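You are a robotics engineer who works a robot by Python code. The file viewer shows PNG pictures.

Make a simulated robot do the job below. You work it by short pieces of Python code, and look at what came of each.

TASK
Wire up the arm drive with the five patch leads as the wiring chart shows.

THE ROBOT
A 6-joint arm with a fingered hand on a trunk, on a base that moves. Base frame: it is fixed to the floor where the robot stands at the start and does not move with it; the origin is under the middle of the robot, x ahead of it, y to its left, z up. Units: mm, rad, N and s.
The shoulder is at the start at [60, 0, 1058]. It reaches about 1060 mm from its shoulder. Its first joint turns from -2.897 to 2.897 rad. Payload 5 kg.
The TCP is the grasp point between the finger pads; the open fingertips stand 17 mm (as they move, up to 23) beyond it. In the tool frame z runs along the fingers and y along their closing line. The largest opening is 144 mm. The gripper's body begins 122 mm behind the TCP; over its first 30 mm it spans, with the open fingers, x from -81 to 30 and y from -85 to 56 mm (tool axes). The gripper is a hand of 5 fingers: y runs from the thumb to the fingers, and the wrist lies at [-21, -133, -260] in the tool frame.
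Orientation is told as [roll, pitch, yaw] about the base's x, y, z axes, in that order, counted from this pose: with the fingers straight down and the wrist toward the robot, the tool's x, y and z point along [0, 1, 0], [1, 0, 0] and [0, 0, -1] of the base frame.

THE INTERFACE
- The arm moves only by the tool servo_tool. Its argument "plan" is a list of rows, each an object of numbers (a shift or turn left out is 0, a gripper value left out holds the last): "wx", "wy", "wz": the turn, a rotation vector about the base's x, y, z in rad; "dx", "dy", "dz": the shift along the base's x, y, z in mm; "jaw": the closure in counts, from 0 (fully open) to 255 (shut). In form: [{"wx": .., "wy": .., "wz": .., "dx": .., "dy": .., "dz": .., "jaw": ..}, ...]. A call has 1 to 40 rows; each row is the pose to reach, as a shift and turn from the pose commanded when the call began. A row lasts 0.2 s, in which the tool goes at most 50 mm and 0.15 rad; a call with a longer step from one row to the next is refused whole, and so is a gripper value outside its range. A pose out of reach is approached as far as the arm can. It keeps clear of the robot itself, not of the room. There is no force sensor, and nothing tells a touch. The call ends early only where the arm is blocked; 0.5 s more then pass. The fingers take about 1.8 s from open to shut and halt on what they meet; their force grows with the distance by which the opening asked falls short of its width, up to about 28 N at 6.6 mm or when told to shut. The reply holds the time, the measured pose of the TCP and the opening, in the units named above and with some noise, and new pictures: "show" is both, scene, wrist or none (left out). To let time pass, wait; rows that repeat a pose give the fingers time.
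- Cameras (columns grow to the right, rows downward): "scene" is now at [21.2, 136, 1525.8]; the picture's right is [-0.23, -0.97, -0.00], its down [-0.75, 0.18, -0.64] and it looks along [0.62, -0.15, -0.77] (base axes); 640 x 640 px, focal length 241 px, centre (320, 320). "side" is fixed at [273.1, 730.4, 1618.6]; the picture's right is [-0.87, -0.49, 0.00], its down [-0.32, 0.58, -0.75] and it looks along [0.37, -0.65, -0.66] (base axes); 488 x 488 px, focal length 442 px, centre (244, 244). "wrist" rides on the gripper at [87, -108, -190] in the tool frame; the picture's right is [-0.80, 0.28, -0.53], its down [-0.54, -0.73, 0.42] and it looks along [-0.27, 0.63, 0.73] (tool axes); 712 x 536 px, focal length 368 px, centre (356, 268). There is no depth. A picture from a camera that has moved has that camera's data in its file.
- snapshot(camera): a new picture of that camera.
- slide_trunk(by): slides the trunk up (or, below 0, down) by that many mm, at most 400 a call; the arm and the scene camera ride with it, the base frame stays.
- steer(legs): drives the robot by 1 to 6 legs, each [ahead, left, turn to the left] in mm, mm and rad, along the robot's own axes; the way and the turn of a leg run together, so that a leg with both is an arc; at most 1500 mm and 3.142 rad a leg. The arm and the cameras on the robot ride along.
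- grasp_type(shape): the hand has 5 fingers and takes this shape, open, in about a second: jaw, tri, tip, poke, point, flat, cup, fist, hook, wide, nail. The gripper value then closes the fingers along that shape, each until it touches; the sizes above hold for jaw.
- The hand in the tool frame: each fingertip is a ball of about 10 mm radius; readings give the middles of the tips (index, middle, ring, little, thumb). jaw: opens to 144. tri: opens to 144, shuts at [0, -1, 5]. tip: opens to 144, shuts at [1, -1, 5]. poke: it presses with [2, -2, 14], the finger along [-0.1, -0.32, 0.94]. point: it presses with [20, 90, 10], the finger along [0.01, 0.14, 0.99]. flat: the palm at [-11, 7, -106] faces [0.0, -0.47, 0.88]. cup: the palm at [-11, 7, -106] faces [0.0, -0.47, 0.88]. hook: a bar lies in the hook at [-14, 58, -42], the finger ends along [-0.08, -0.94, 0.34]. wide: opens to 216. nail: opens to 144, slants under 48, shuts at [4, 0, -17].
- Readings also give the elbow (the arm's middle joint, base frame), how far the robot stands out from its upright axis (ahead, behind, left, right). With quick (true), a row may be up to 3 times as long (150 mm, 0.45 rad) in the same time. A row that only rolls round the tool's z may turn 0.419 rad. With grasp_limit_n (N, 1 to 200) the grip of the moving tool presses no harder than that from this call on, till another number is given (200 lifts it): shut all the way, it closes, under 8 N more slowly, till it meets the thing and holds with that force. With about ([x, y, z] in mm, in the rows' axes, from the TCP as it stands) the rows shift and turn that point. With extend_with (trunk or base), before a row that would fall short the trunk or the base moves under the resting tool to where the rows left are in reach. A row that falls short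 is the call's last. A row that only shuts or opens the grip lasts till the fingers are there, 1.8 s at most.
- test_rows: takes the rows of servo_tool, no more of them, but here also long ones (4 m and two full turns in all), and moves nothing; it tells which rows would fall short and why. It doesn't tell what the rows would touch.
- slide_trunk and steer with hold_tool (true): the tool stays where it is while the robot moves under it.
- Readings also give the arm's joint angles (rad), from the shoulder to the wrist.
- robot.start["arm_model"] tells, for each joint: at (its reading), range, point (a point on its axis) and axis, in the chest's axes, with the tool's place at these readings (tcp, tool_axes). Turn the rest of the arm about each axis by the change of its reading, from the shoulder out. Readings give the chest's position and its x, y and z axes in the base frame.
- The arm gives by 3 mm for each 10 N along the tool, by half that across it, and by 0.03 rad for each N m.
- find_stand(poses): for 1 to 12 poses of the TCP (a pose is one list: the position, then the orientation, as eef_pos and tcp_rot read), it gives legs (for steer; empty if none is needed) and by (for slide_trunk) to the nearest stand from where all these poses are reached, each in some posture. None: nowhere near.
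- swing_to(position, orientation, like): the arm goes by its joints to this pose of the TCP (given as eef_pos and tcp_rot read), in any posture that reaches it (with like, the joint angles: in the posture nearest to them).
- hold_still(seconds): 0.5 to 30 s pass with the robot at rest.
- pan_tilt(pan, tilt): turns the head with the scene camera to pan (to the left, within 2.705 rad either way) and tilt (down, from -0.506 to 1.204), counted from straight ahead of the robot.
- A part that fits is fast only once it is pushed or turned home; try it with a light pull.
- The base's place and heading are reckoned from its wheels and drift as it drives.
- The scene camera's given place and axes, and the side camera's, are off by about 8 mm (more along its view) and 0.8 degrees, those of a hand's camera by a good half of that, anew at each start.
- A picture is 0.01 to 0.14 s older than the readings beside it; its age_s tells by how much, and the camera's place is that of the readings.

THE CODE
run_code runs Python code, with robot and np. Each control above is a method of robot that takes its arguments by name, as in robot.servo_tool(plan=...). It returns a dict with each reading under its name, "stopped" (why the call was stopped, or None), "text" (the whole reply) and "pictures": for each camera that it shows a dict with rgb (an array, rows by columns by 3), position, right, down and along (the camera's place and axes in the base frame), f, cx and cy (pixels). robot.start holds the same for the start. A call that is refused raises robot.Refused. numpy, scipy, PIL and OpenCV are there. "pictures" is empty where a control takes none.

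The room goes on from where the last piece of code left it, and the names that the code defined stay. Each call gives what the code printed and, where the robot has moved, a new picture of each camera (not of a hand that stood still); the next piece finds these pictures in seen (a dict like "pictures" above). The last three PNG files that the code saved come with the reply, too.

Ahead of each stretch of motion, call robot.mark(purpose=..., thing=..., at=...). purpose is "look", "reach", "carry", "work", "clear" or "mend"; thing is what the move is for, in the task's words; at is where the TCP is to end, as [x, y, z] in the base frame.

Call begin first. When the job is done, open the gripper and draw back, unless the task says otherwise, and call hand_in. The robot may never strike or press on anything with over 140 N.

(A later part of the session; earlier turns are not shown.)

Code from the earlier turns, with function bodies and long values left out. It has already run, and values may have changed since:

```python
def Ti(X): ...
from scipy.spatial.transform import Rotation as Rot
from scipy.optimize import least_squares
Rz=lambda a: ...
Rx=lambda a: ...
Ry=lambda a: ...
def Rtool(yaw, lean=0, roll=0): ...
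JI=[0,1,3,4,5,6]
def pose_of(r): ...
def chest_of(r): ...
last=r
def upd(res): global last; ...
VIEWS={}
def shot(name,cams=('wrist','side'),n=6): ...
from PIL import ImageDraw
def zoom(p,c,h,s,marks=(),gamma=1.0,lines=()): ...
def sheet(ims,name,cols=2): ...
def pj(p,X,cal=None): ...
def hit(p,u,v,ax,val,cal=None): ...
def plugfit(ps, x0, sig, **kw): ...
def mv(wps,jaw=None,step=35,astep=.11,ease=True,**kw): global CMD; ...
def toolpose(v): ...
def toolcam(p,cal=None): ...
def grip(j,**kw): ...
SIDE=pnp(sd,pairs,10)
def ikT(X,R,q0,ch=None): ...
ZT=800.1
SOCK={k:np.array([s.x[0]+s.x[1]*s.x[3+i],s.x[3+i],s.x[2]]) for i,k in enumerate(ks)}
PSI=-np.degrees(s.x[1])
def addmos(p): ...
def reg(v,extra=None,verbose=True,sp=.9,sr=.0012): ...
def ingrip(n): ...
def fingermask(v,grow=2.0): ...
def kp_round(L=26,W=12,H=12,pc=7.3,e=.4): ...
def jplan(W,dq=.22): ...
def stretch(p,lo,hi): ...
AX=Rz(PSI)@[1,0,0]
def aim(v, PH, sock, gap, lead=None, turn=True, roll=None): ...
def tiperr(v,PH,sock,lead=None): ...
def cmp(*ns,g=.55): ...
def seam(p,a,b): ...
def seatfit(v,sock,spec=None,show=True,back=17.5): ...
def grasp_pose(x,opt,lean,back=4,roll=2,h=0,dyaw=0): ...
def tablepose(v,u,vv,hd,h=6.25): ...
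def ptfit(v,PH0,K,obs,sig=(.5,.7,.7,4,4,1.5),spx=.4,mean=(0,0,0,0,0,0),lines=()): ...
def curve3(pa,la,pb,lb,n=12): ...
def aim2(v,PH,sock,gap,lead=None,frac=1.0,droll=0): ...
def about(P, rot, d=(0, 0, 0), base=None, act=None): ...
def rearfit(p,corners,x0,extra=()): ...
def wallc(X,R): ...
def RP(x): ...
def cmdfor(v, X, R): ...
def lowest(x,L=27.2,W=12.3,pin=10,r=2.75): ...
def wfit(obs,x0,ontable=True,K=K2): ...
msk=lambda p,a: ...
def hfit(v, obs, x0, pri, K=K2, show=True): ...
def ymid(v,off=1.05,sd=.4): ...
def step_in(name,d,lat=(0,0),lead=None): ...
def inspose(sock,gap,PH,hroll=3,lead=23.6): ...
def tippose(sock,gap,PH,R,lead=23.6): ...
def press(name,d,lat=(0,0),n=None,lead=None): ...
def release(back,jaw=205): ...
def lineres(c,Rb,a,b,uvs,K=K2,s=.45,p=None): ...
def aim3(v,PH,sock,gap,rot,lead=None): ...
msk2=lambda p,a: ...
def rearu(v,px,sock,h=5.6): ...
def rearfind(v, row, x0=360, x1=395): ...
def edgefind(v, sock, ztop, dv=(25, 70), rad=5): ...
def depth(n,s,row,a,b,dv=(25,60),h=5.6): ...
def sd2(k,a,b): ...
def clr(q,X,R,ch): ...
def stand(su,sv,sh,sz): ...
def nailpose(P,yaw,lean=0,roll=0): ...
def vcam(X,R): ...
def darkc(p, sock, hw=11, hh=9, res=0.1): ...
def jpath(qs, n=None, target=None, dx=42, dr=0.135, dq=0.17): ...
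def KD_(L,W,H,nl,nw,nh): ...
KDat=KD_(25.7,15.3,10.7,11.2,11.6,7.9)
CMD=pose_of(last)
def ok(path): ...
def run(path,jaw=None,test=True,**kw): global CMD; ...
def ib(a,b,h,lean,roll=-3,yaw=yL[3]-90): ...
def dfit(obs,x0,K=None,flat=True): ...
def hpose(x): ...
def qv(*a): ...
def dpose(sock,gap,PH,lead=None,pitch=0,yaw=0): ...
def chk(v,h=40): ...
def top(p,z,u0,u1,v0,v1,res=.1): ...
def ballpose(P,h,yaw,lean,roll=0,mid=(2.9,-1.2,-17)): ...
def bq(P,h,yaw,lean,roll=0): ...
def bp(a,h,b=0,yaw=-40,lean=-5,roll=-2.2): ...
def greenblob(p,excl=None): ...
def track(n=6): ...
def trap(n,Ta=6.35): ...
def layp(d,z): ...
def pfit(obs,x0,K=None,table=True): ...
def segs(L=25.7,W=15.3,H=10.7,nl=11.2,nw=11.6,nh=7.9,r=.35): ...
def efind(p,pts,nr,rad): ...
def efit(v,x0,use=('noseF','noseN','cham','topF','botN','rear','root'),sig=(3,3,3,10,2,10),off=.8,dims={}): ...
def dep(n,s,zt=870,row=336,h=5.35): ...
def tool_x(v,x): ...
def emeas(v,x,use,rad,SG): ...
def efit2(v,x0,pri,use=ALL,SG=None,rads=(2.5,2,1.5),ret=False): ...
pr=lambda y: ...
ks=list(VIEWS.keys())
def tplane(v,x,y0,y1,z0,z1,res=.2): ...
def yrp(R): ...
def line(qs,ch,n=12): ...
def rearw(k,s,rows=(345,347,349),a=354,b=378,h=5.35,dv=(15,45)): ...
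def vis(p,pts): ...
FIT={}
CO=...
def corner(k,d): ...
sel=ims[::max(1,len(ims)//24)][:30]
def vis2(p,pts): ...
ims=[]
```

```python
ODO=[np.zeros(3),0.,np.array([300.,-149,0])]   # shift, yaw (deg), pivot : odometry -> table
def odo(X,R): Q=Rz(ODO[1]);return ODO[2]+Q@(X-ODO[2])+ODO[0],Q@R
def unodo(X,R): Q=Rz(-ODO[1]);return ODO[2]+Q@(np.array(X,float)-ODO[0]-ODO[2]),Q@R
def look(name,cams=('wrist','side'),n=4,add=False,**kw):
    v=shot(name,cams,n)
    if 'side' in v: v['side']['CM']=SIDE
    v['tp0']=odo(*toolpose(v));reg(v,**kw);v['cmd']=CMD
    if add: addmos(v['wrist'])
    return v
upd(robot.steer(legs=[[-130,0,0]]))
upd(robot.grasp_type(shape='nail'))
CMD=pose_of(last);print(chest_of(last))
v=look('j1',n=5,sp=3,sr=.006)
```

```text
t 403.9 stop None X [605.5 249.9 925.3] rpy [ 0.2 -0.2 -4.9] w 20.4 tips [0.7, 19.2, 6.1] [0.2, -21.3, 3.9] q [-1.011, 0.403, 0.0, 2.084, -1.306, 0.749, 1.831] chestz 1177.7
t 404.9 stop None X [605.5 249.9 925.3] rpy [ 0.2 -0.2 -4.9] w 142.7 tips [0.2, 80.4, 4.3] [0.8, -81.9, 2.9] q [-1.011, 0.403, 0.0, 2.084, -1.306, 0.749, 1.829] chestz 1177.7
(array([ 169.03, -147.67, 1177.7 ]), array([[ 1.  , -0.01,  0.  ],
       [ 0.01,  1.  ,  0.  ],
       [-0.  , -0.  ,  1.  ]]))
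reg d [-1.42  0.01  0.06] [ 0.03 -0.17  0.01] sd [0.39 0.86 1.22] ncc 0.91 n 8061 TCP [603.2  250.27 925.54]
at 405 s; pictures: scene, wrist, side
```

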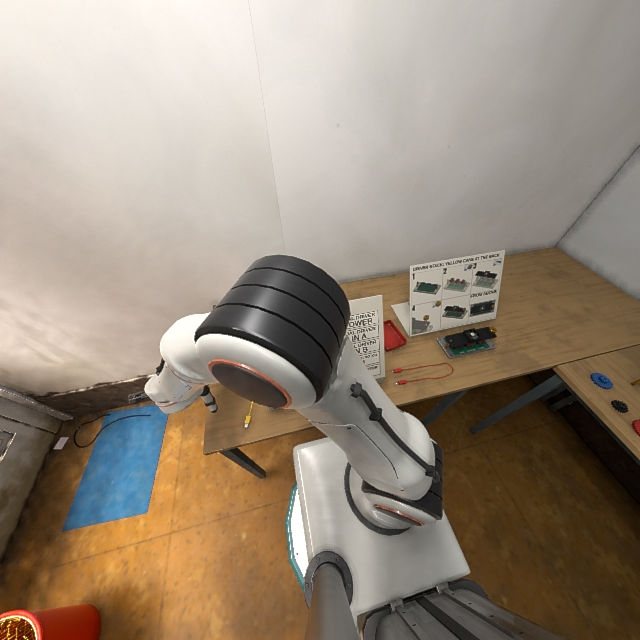

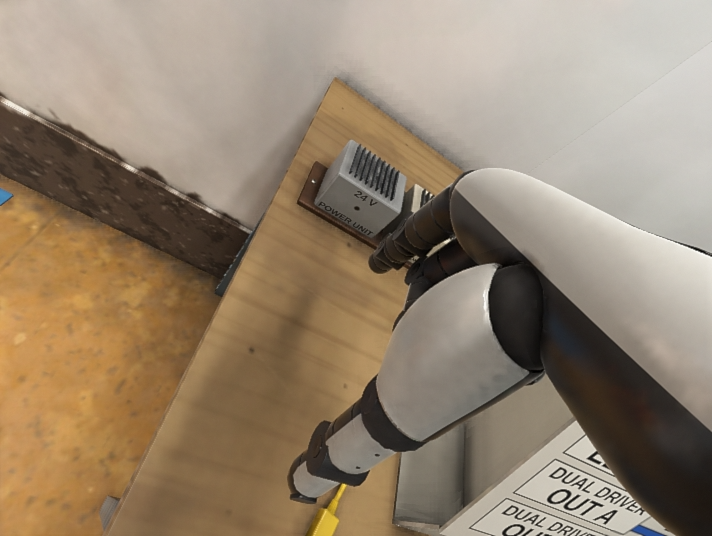

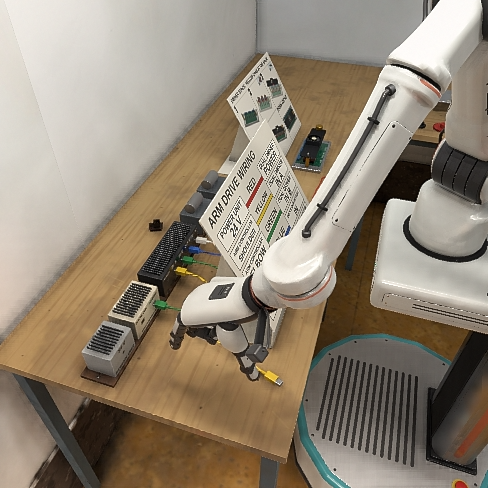

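```python
Xb,Rb_=ballpose((518.5,181),45,63,-4,-2);qb,e=ikT(Xb,Rb_,qv(-.73,.57,2.48,-.08,-.68,.1));print(qb,e)
qa=np.array(last['joint angles']);qm=(qa+qb)/2+qv(0,-.07,0,0,0,0)
path,Q=jpath([qa,qm,qb],dq=.15)
for (X,R),q in zip(path[1],Q): print(X.round(),yrp(R),q[JI].round(2),clr(q,X,R,chest_of(last))['chart1'])
print(ok(path))
```

```text
[-0.7   0.45  0.    2.5  -0.26 -0.58  0.16] 2.478327423543096e-13
[599. 248. 921.] [-0.  1. -3.] [-1.    0.4   2.1  -1.28  0.71  1.78] (422, 250, 133, 278)
[585. 243. 912.] [-1.  5.  3.] [-0.98  0.38  2.12 -1.21  0.62  1.67] (422, 241, 129, 274)
[569. 238. 902.] [-1.  8. 10.] [-0.96  0.37  2.16 -1.12  0.51  1.53] (422, 230, 125, 268)
[553. 234. 892.] [-0. 11. 17.] [-0.93  0.36  2.2  -1.03  0.39  1.38] (422, 219, 120, 262)
[539. 230. 883.] [ 1. 12. 25.] [-0.9   0.36  2.23 -0.93  0.27  1.23] (422, 208, 116, 256)
[528. 226. 876.] [ 3. 12. 32.] [-0.87  0.36  2.27 -0.84  0.15  1.08] (422, 199, 113, 250)
[520. 223. 870.] [ 4. 11. 39.] [-0.85  0.36  2.31 -0.74  0.03  0.93] (422, 191, 109, 244)
[516. 219. 863.] [ 5.  9. 45.] [-0.82  0.36  2.35 -0.65 -0.09  0.78] (422, 185, 104, 237)
[514. 213. 855.] [ 4.  6. 50.] [-0.79  0.37  2.38 -0.55 -0.21  0.63] (422, 181, 97, 229)
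[514. 205. 847.] [ 3.  3. 55.] [-0.76  0.39  2.42 -0.46 -0.33  0.48] (422, 177, 89, 221)
[517. 195. 838.] [ 0.  1. 59.] [-0.73  0.42  2.46 -0.36 -0.45  0.33] (422, 175, 79, 213)
[521. 185. 831.] [-3. -1. 62.] [-0.71  0.44  2.49 -0.29 -0.54  0.21] (422, 174, 72, 207)
[523. 181. 828.] [-4. -2. 63.] [-0.7   0.45  2.5  -0.26 -0.58  0.16] (422, 174, 69, 205)
test: every row is in reach
True
at 405 s; pictures: scene, wrist, side
```

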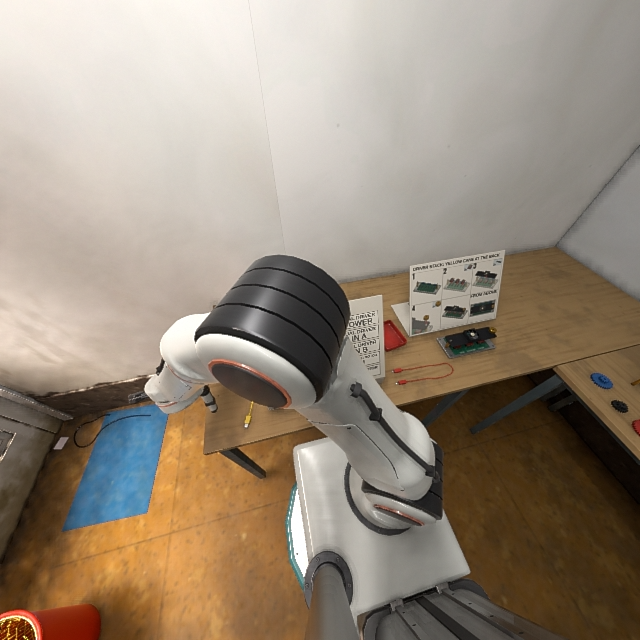

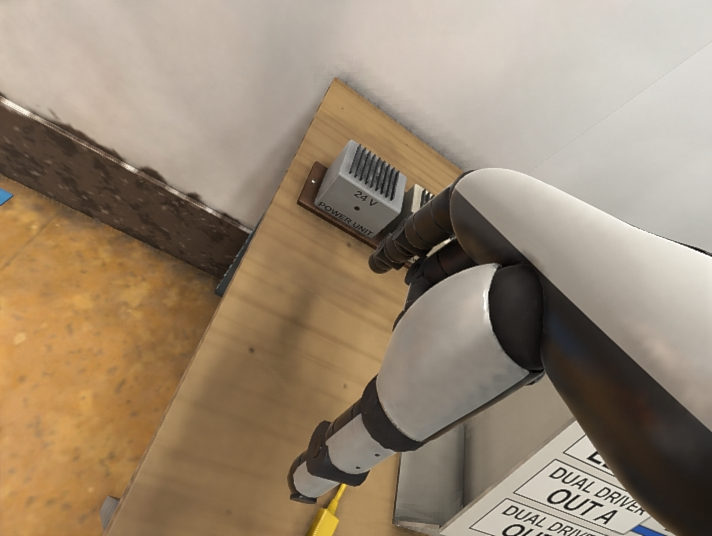

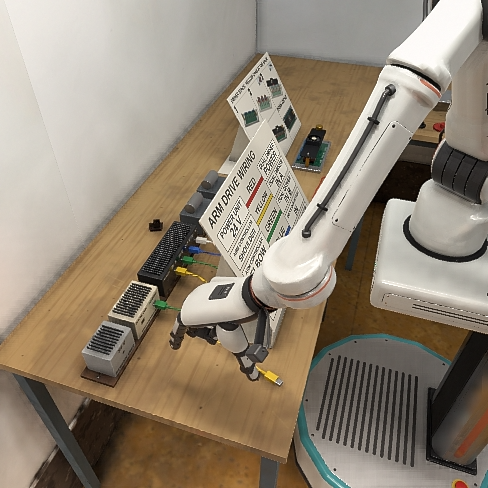

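```python
n=len(path[1])
run(path,jaw=[205]*n)
v=look('j2',n=6,sp=1.5,sr=.002)
p=v['wrist'];c=pj(p,[512,183,805])
sheet([zoom(p,c,45,9,gamma=.7),top(p,ZT+10.7,480,560,140,220,res=.1)],'a.png')
```

```text
test: every row is in reach
t 407.7 stop None X [521.8 179.8 827.8] rpy [-3.9 -1.9 63. ] w 27.0 tips [3.3, 24.4, -16.2] [3.5, -26.3, -18.0] q [-0.709, 0.445, 0.0, 2.501, -0.251, -0.579, 0.161] chestz 1177.7
   err [-1.2 -0.9 -0.6] [ 0.01  0.12 -0.17]
reg: no overlap
at 408 s; pictures: scene, wrist, side, a.png
```

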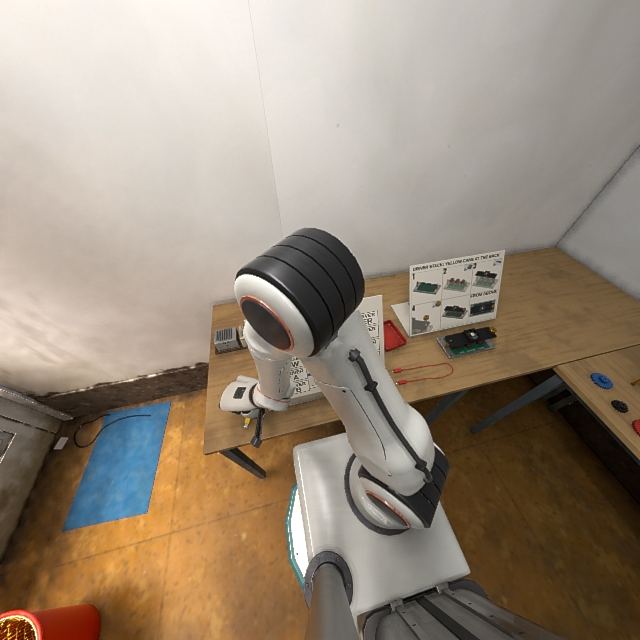

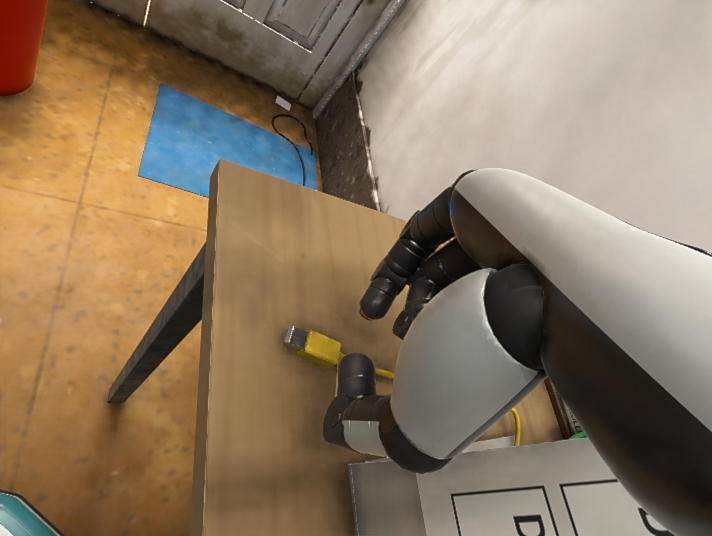

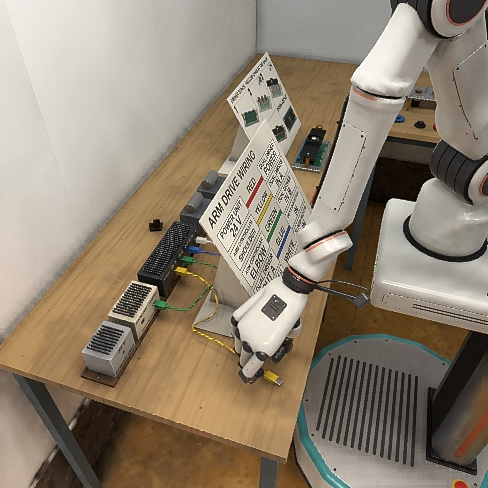

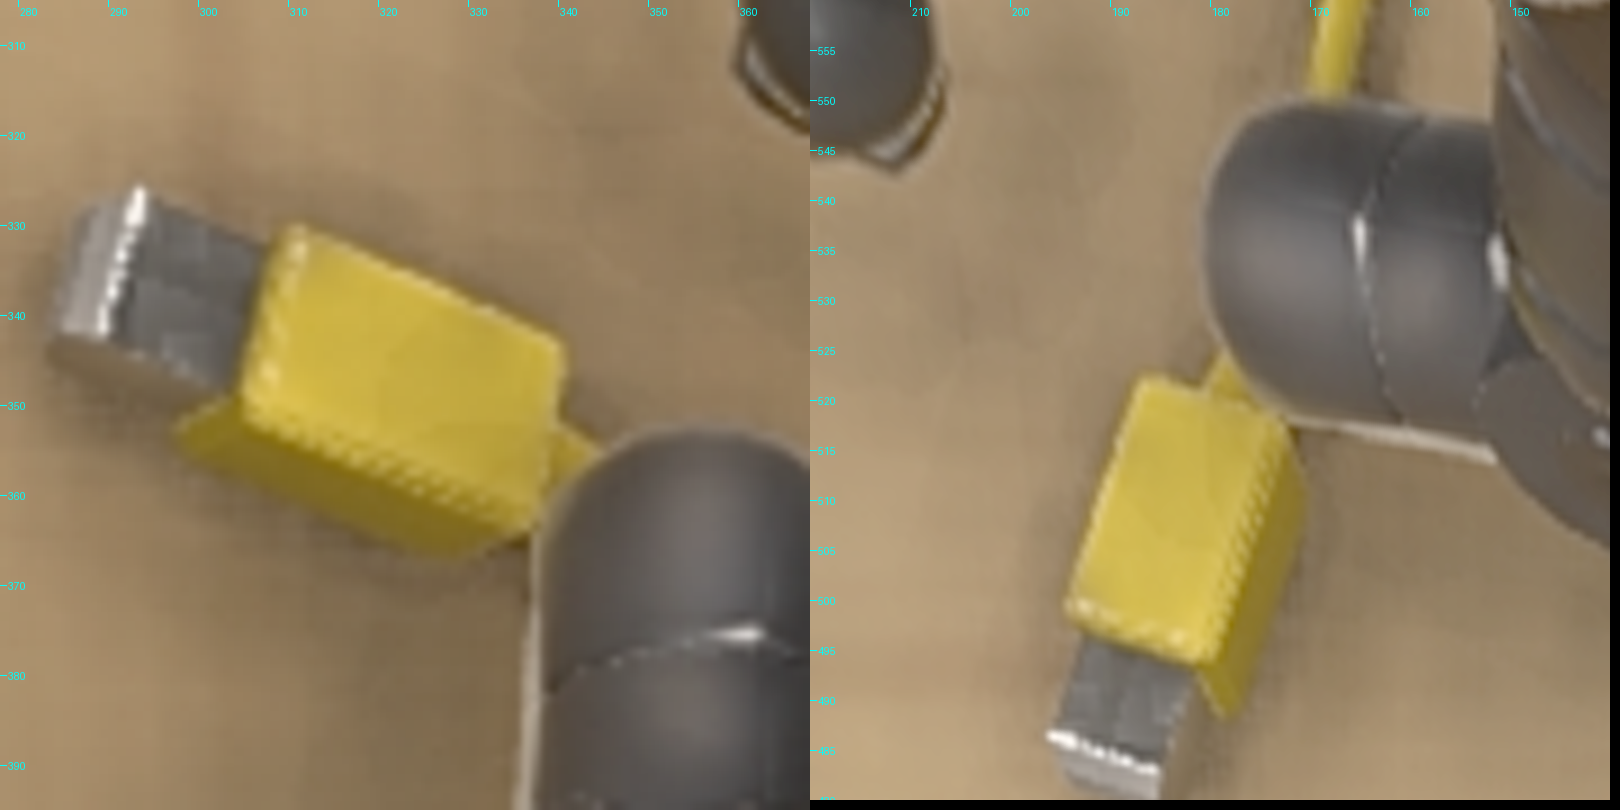

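```python
o={'TFF':(310,329.5),'TFN':(304.3,351.7),'TRF':(341.3,343),'TRN':(337.3,364.3),'BFN':(296.8,353.5),'BRN':(328,367.7),'NFF':(293.5,325.5),'NFN':(289,342.7),'NRF':(307.5,332)}
xp=dfit([(p,k,np.array(uv)) for k,uv in o.items()],[508,183,163])
def f(x): return np.concatenate([(pj(p,x[:3]+Rz(x[3])@KDat[k])-uv)/.5 for k,uv in o.items()])
r=least_squares(f,xp[:4]);print(r.x.round(2),np.sqrt(np.diag(np.linalg.inv(r.jac.T@r.jac))).round(1))
print(v['tp'][0],CMD[0],pose_of(last)[0])
for n in ('f7','f8','f9','f10','g7','g8'):
    w=VIEWS[n];X,R=w['tp'];tp=np.array(w['r']['fingertips']);print(n,'cmd',w['cmd'][0].round(1) if 'cmd' in w else None,'true',X.round(1),'balls',(X+R@tp[0]).round(1),(X+R@tp[4]).round(1))
```

```text
dfit [508.1  183.69 161.68] [-0.8 -0.6  0.4 -2.4 -0.6  0.5 -0.1 -0.3 -0.6  2.5  1.3  0.2 -0.3  0.8
 -0.1 -1.2  0.9  0.7]
[508.28 183.78 805.15 161.66] [0.9 0.5 1.5 0.4]
[521.86 180.12 827.86] [522.99 180.76 828.39] [521.8  179.84 827.8 ]
f7 cmd [502.1 290.4 811.3] true [502.5 290.4 810.1] balls [501.9 313.4 826.6] [495.4 266.4 827.5]
f8 cmd [501.  291.3 794.4] true [501.3 292.8 794.3] balls [500.5 315.8 810.7] [494.  268.9 811.7]
f9 cmd [500.6 288.8 793.7] true [501.6 291.1 794. ] balls [498.8 309.  811.2] [494.3 272.2 811. ]
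f10 cmd [505.6 288.8 825.7] true [506.  289.2 825.6] balls [493.1 304.5 840.9] [499.1 272.4 842.1]
g7 cmd [1004.5 -510.6  797.6] true [1004.  -509.2  797.8] balls [1024.6 -524.8  811.9] [ 990.3 -486.5  815. ]
g8 cmd [1002.1 -521.6  794.1] true [1002.9 -520.4  795. ] balls [1018.9 -527.2  811.3] [ 989.6 -503.6  811.2]
at 408 s; pictures: none, as the robot has not moved
```

```python
P=np.array([508.2,183.7,0])-5*Rz(162)[:,0]
Xg,Rg=ballpose(P,10.3,68,-4,-2,mid=(3.4,-0.9,-17.1));Xg[:2]+=[0.6,0.3]
q,e=ikT(Xg,Rg,np.array(last['joint angles']));print(Xg,q,e,clr(q,Xg,Rg,chest_of(last))['chart1'])
robot.mark(purpose='reach',thing='loose plug of the yellow lead',at=list(map(float,Ti(Xg))))
mv([(Xg+[1,0,14],Rg),(Xg+[0,0,4],Rg),(Xg,Rg)],step=10)
v=look('j3',n=5)
X,R=v['tp'];tp=np.array(last['fingertips']);print('balls',(X+R@tp[0]).round(1),(X+R@tp[4]).round(1))
p=v['wrist'];sheet([zoom(p,(355,335),45,9,gamma=.7,marks=[pj(p,xp[:3]+Rz(xp[3])@KDat[k]) for k in o]),top(p,ZT+10.7,480,560,140,220,res=.1)],'a.png')
```

```text
[518.36 182.13 793.62] [-0.68  0.57  0.    2.46 -0.3  -0.68  0.15] 1.9620053253862407e-13 (415, 151, 56, 187)
test: every row is in reach
t 409.0 stop None X [517.  182.4 794.7] rpy [-4.  -1.7 68. ] w 27.6 tips [3.3, 24.4, -16.2] [3.5, -26.3, -18.0] q [-0.689, 0.567, 0.0, 2.459, -0.297, -0.668, 0.143] chestz 1177.8
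   err [-1.4  0.3  1.1] [-0.29  0.17 -0.18]
reg d [-0.22  0.4  -0.3 ] [0.   0.   0.01] sd [0.79 0.65 0.53] ncc 0.6 n 430 TCP [516.8  182.19 794.5 ]
balls [521.7 206.  811.1] [502.3 159.1 811.4]
at 409 s; pictures: scene, wrist, side, a.png
```

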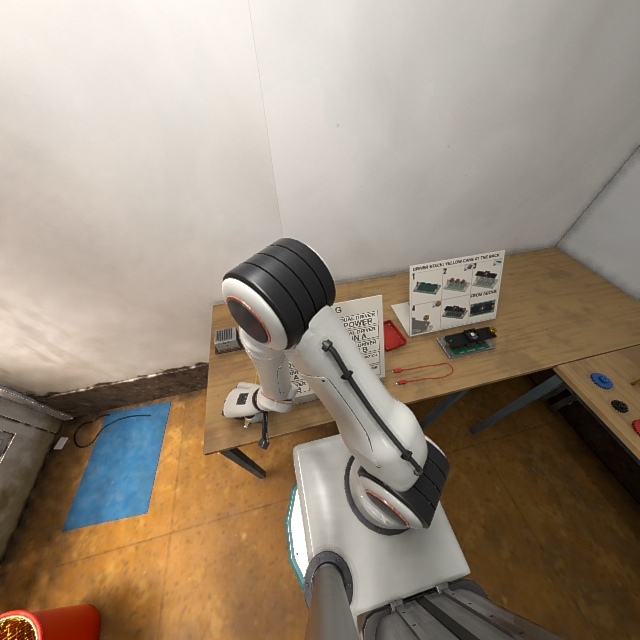

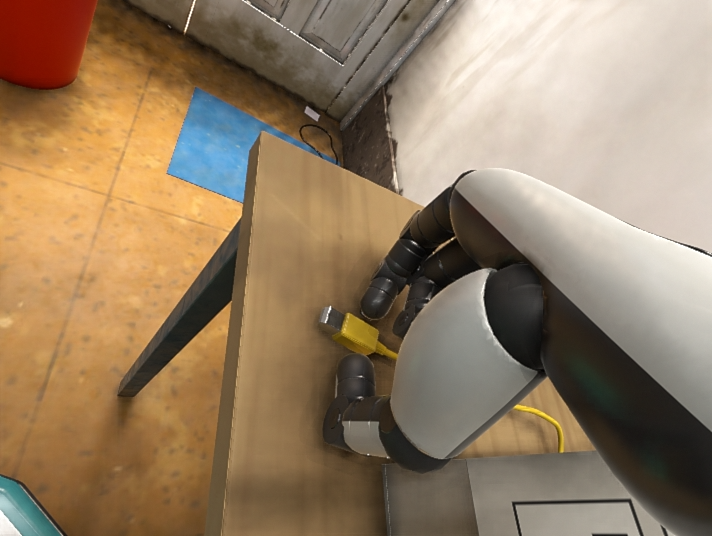

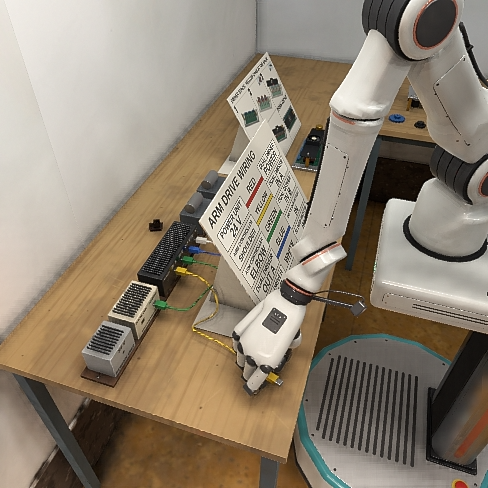

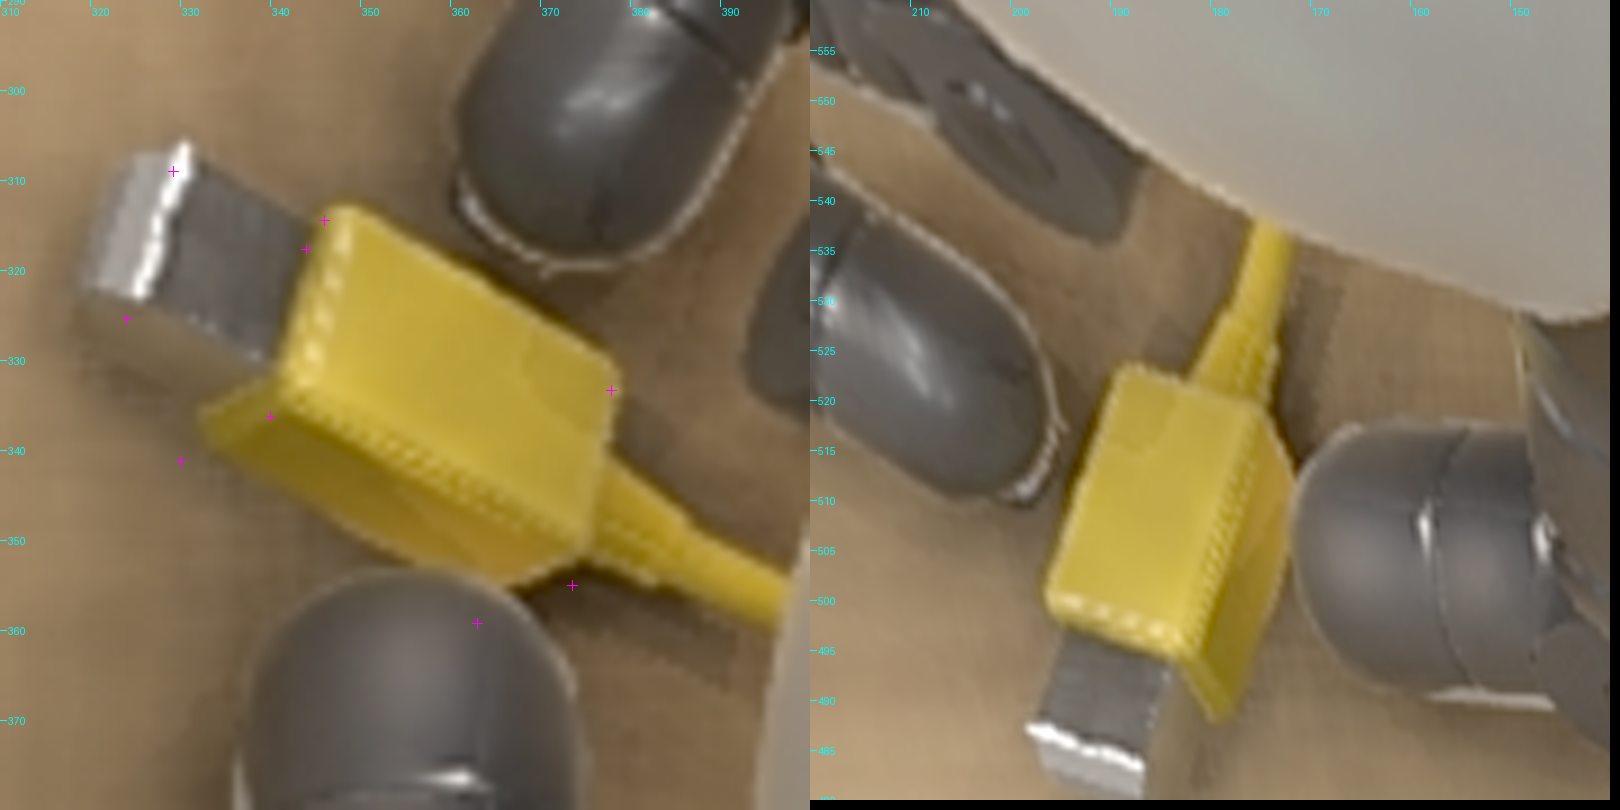

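```python
run((CMD,[(CMD[0]+[1.6,0.7,0],CMD[1])]),jaw=214,grasp_limit_n=5)
grip(255,grasp_limit_n=5)
grip(255,grasp_limit_n=200)
print(last['fingertips'][0],last['fingertips'][4],last['width'])
v=look('j4',('wrist',),n=4)
zoom(v['wrist'],(355,335),45,9,gamma=.7).save('a.png')
```

```text
t 409.7 stop None X [519.6 182.2 793.9] rpy [-4.  -1.7 67.8] w 24.9 tips [4.0, 21.1, -17.1] [2.9, -22.1, -19.0] q [-0.688, 0.571, 0.0, 2.454, -0.298, -0.667, 0.143] chestz 1177.7
   err [-0.4 -0.6  0.3] [-0.26  0.1  -0.36]
t 411.0 stop None X [519.8 182.3 794. ] rpy [-3.9 -1.8 67.7] w 14.2 tips [4.9, 16.2, -16.6] [3.2, -18.0, -18.7] q [-0.686, 0.572, 0.0, 2.454, -0.298, -0.668, 0.145] chestz 1177.7
   err [-0.1 -0.6  0.4] [-0.11  0.16 -0.41]
t 411.7 stop None X [519.9 182.2 794.3] rpy [-3.9 -1.8 67.7] w 11.5 tips [9.4, 14.4, -15.5] [3.5, -16.2, -17.8] q [-0.686, 0.571, 0.0, 2.454, -0.3, -0.667, 0.145] chestz 1177.7
   err [-0.  -0.6  0.7] [-0.11  0.16 -0.41]
[9.4, 14.4, -15.5] [3.5, -16.2, -17.8] 11.5
reg d [-0.33  0.19  0.14] [-0.   -0.03  0.  ] sd [0.75 0.47 0.48] ncc 0.74 n 638 TCP [518.92 182.14 794.13]
at 412 s; pictures: scene, wrist, side, a.png
```

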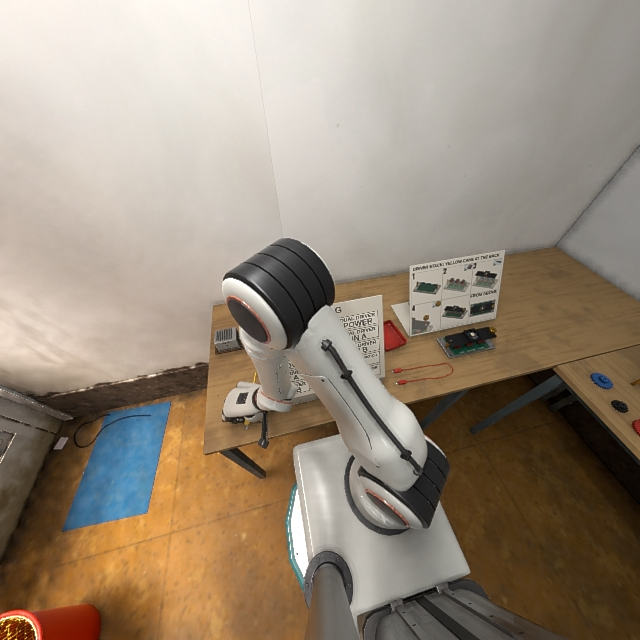

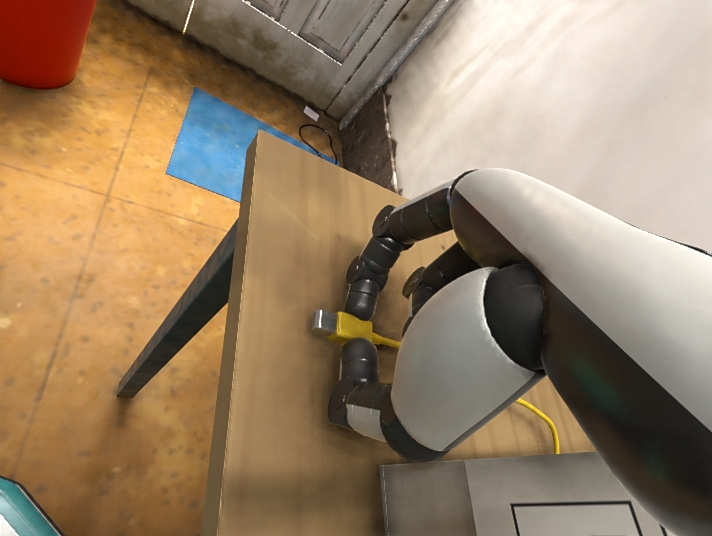

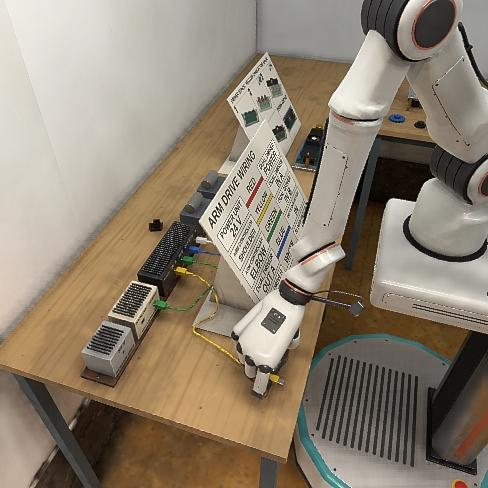

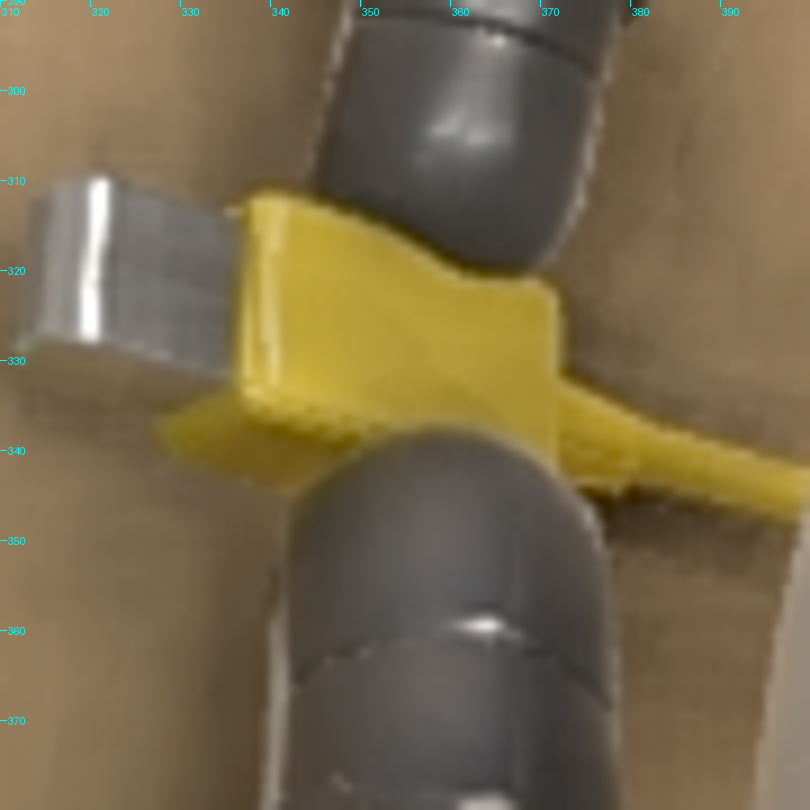

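```python
for n in ('f9','f10','f11','f12','g8','g9','g10'): print(n,VIEWS[n]['r']['time_s'],VIEWS[n]['r']['fingertips'][0],VIEWS[n]['r']['fingertips'][4])
robot.mark(purpose='carry',thing='yellow lead plug to CONTROLLER SHOULDER',at=list(map(float,Ti([770,162,829]))))
X0,Rc0=CMD
run((CMD,[(X0+[0.3*k,0.3*k,dz],Rc0) for k,dz in enumerate((3,9,17,25,31))]),jaw=255)
v=look('j5',('wrist',),n=4)
zoom(v['wrist'],(355,335),45,9,gamma=.7).save('a.png')
```

```text
f9 262.7 [4.6, 17.9, -16.8] [3.4, -19.2, -17.9]
f10 264.4 [14.2, 13.6, -15.7] [3.4, -17.1, -17.3]
f11 265.2 [3.3, 13.9, -15.9] [5.6, -17.6, -17.8]
f12 266.0 [4.7, 14.5, -16.9] [5.6, -17.6, -17.8]
g8 299.7 [3.8, 17.3, -15.9] [3.0, -20.2, -17.4]
g9 301.6 [3.7, 14.7, -15.9] [3.5, -16.7, -18.9]
g10 305.3 [5.0, 15.0, -17.4] [3.5, -16.7, -18.9]
test: every row is in reach
t 413.2 stop None X [520.  182.8 824.9] rpy [-4.1 -1.8 67.8] w 9.5 tips [3.8, 15.2, -16.8] [5.7, -15.6, -19.1] q [-0.689, 0.464, 0.0, 2.48, -0.38, -0.583, 0.195] chestz 1177.7
   err [-1.1 -1.2  0.3] [-0.25 -0.03 -0.36]
reg d [-0.36  0.14 -0.38] [0. 0. 0.] sd [0.77 0.64 0.55] ncc 0.79 n 318 TCP [520.04 183.51 824.42]
at 414 s; pictures: scene, wrist, side, a.png
```

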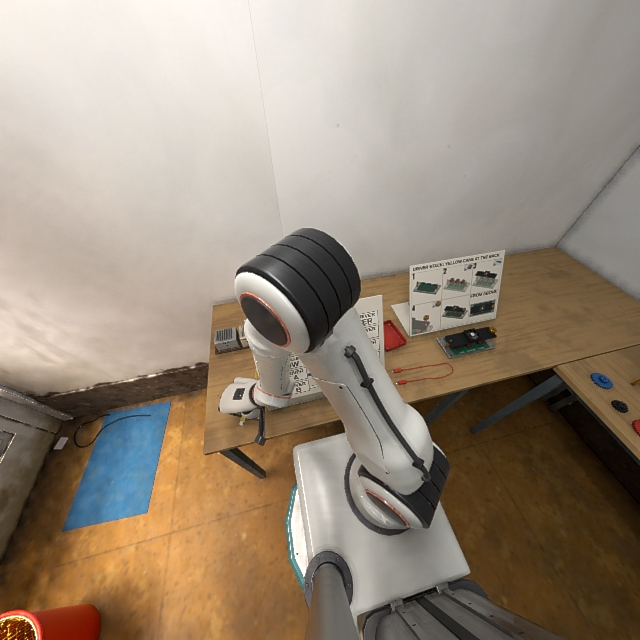

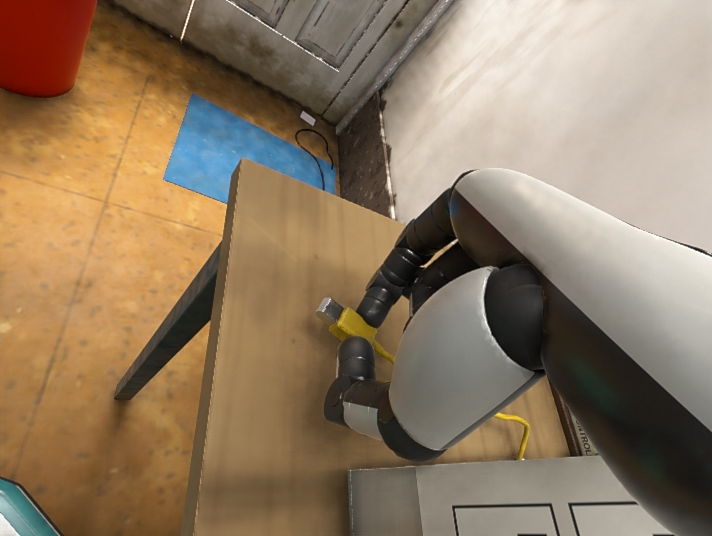

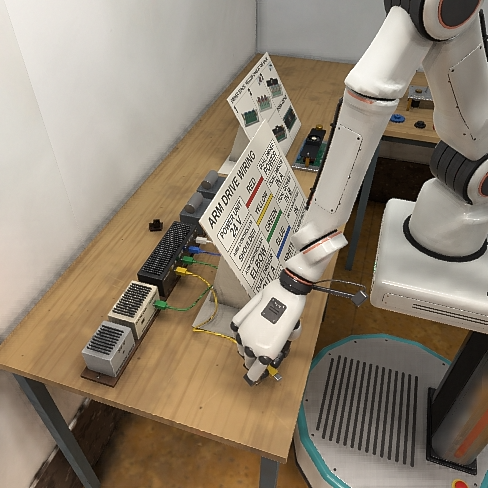

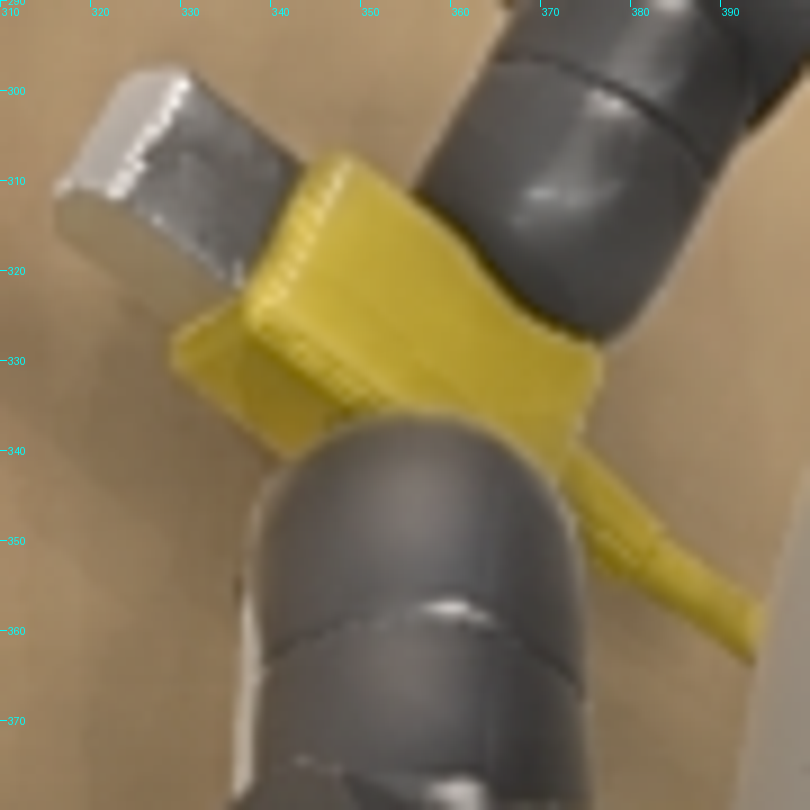

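```python
def mkpri(v,yoff=.6,zoff=5.0,sy=.5,sz=1.0):
    tp=np.array(v['r']['fingertips']);m=(tp[0]+tp[4])/2
    def pri(x,c,Rb):
        at=c+Rb[:,0]*(m[0]-c[0])-m;return [(at[1]-yoff)/sy,(at[2]-zoff)/sz]
    return pri
ob={'TFF':(348,306.2),'TFN':(336.8,324.8),'TRF':(377.7,329.7),'BFN':(328.3,329.8),'NFF':(330.5,297.6),'NFN':(322.5,311.7),'NRF':(343.7,308.5)}
ob={k:np.array(u) for k,u in ob.items()}
PH=hfit(v,ob,[8,0,-12,0,0,0],mkpri(v),K=KDat)
hfit(v,ob,[8,0,-12,0,0,0],lambda x,c,Rb:[],K=KDat)
S_=SOCK['shoulder'];X,R=dpose(S_,8,PH);print(X,yrp(R))
```

```text
x [ 11.01   1.32 -13.39  -6.15   1.83  -0.62] sd [0.3 0.4 0.6 0.7 1.1 1.5] res [-2.3 -1.3  0.4  0.   0.3  0.8 -0.6  0.2  0.2 -0.1 -0.1  0.4  2.   0.2
  0.5 -0.2] 
 axis-mid [0.04 0.85 4.76] tip [ 36.89   4.11 -14.23]
x [ 10.32   2.45 -11.74  -6.38   1.23  -1.14] sd [0.8 1.3 1.9 0.8 1.3 1.6] res [-2.4 -1.1  0.1 -0.2  0.1  0.5 -0.2 -0.2  0.4  0.3 -0.   0.5  2.   0.3] 
 axis-mid [0.04 2.03 6.33] tip [ 36.2    5.34 -12.3 ]
[763.34 162.13 828.87] [ -2.   1. -83.]
at 414 s; pictures: none, as the robot has not moved
```

```python
X,R=dpose(S_,12,PH);Xs=X+[1.4,0,33];Rs=Rot.from_rotvec(-AX*np.radians(3)).as_matrix()@R;print(yrp(Rs))
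qa=np.array(last['joint angles'])
qs_,e=ikT(Xs,Rs,qv(-.7,1.19,.97,-1.09,1.84,1.81));print(qs_,e)
qm,e=ikT([690,215,895],Rtool(-25,0,-1),qv(-.8,.6,1.8,-1.2,.9,1.5));print(qm,e)
q1=(qa+qm)/2+qv(-.02,-.09,0.03,0,0,0)
path,Q=jpath([qa,q1,qm,qs_],dq=.145)
for (X,R),q in zip(path[1],Q): print(X.round(),yrp(R),q[JI].round(2),clr(q,X,R,chest_of(last))['chart1'])
print(ok(path))
```

```text
[ -2.  -2. -83.]
[-0.72  1.02  0.    1.19 -1.05  1.71  1.86] 7.212292618521617e-13
[-0.88  0.59  0.    1.87 -1.25  0.91  1.87] 3.4943002965347924e-13
[520. 187. 825.] [-2. -1. 66.] [-0.7   0.46  2.46 -0.41 -0.53  0.25] (422, 165, 69, 200)
[520. 191. 827.] [ 0.  2. 62.] [-0.72  0.45  2.43 -0.47 -0.43  0.37] (422, 162, 71, 202)
[522. 196. 830.] [ 3.  6. 56.] [-0.74  0.44  2.38 -0.55 -0.29  0.52] (422, 160, 74, 204)
[529. 201. 835.] [ 4.  9. 49.] [-0.76  0.44  2.33 -0.63 -0.16  0.67] (422, 158, 77, 206)
[539. 205. 842.] [ 3. 12. 41.] [-0.78  0.44  2.28 -0.7  -0.03  0.82] (422, 157, 79, 208)
[553. 209. 850.] [ 2. 13. 33.] [-0.8   0.44  2.23 -0.78  0.1   0.96] (422, 159, 82, 211)
[570. 213. 859.] [ 1. 14. 25.] [-0.81  0.44  2.18 -0.85  0.22  1.09] (422, 162, 85, 215)
[585. 215. 866.] [-0. 13. 17.] [-0.83  0.45  2.14 -0.92  0.33  1.24] (422, 166, 87, 218)
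[602. 217. 870.] [-1. 12.  9.] [-0.84  0.47  2.1  -1.    0.43  1.38] (422, 170, 88, 220)
[619. 218. 874.] [-2. 10.  1.] [-0.85  0.49  2.06 -1.07  0.53  1.52] (422, 174, 90, 222)
[638. 218. 879.] [-2.  7. -6.] [-0.86  0.51  2.02 -1.14  0.63  1.65] (422, 179, 92, 225)
[658. 218. 884.] [ -1.   4. -14.] [-0.87  0.54  1.97 -1.2   0.73  1.76] (422, 183, 95, 227)
[679. 217. 891.] [ -0.   1. -21.] [-0.88  0.57  1.91 -1.24  0.84  1.85] (422, 188, 99, 230)
[699. 213. 898.] [ -0.  -2. -28.] [-0.88  0.61  1.83 -1.25  0.97  1.87] (422, 194, 105, 235)
[717. 206. 904.] [ -0.  -4. -36.] [-0.87  0.66  1.74 -1.25  1.11  1.87] (416, 199, 109, 239)
[732. 198. 907.] [ -0.  -6. -44.] [-0.86  0.72  1.65 -1.24  1.24  1.87] (404, 199, 114, 241)
[743. 189. 906.] [  0.  -7. -52.] [-0.85  0.77  1.56 -1.23  1.36  1.87] (390, 196, 118, 242)
[751. 181. 900.] [  0.  -7. -60.] [-0.82  0.83  1.46 -1.2   1.46  1.87] (371, 189, 122, 243)
[757. 173. 891.] [  0.  -6. -67.] [-0.79  0.89  1.37 -1.16  1.55  1.87] (349, 178, 128, 244)
[759. 166. 878.] [ -1.  -5. -75.] [-0.76  0.95  1.28 -1.12  1.63  1.87] (326, 165, 135, 245)
[761. 163. 867.] [ -2.  -3. -81.] [-0.74  1.    1.21 -1.07  1.69  1.87] (307, 152, 141, 248)
[761. 162. 862.] [ -2.  -2. -83.] [-0.72  1.02  1.19 -1.05  1.71  1.86] (300, 147, 144, 249)
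test: every row is in reach
True
at 414 s; pictures: scene, wrist, side
```

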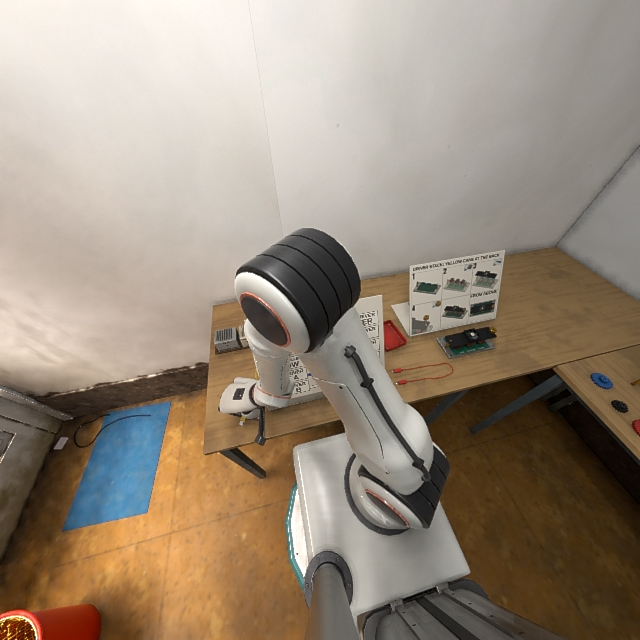

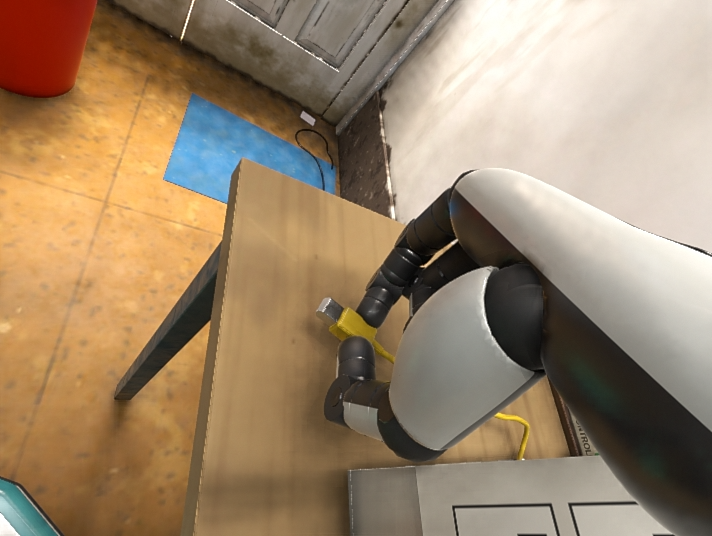

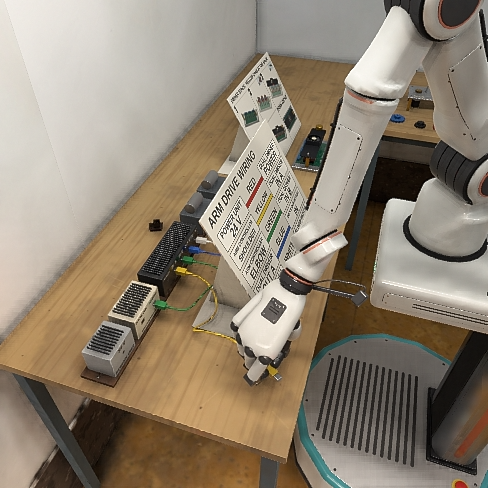

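```python
run(path)
v=look('j6',n=6,sp=2,sr=.004)
print(last['fingertips'][0],last['fingertips'][4])
sheet([zoom(v['wrist'],(350,325),42,10,gamma=.7,marks=[pj(toolcam(v['wrist']),PH[0]+PH[1]@KDat[k]) for k in ob]),zoom(v['wrist'],(350,325),42,10,gamma=.7)],'a.png')
```

```text
test: every row is in reach
t 418.6 stop None X [760.6 162.  860.8] rpy [ -2.2  -2.3 -83.4] w 10.4 tips [8.5, 15.2, -15.9] [3.5, -14.3, -18.7] q [-0.728, 1.019, 0.0, 1.187, -1.052, 1.712, 1.868] chestz 1179.0
   err [-0.2 -0.2 -1.1] [-0.19  0.13 -0.13]
reg d [-0.81 -0.2  -0.53] [ 0.05 -0.13  0.06] sd [0.05 0.1  0.1 ] ncc 0.9 n 28378 TCP [759.6  162.11 860.96]
[8.5, 15.2, -15.9] [3.5, -14.3, -18.7]
at 419 s; pictures: scene, wrist, side, a.png
```

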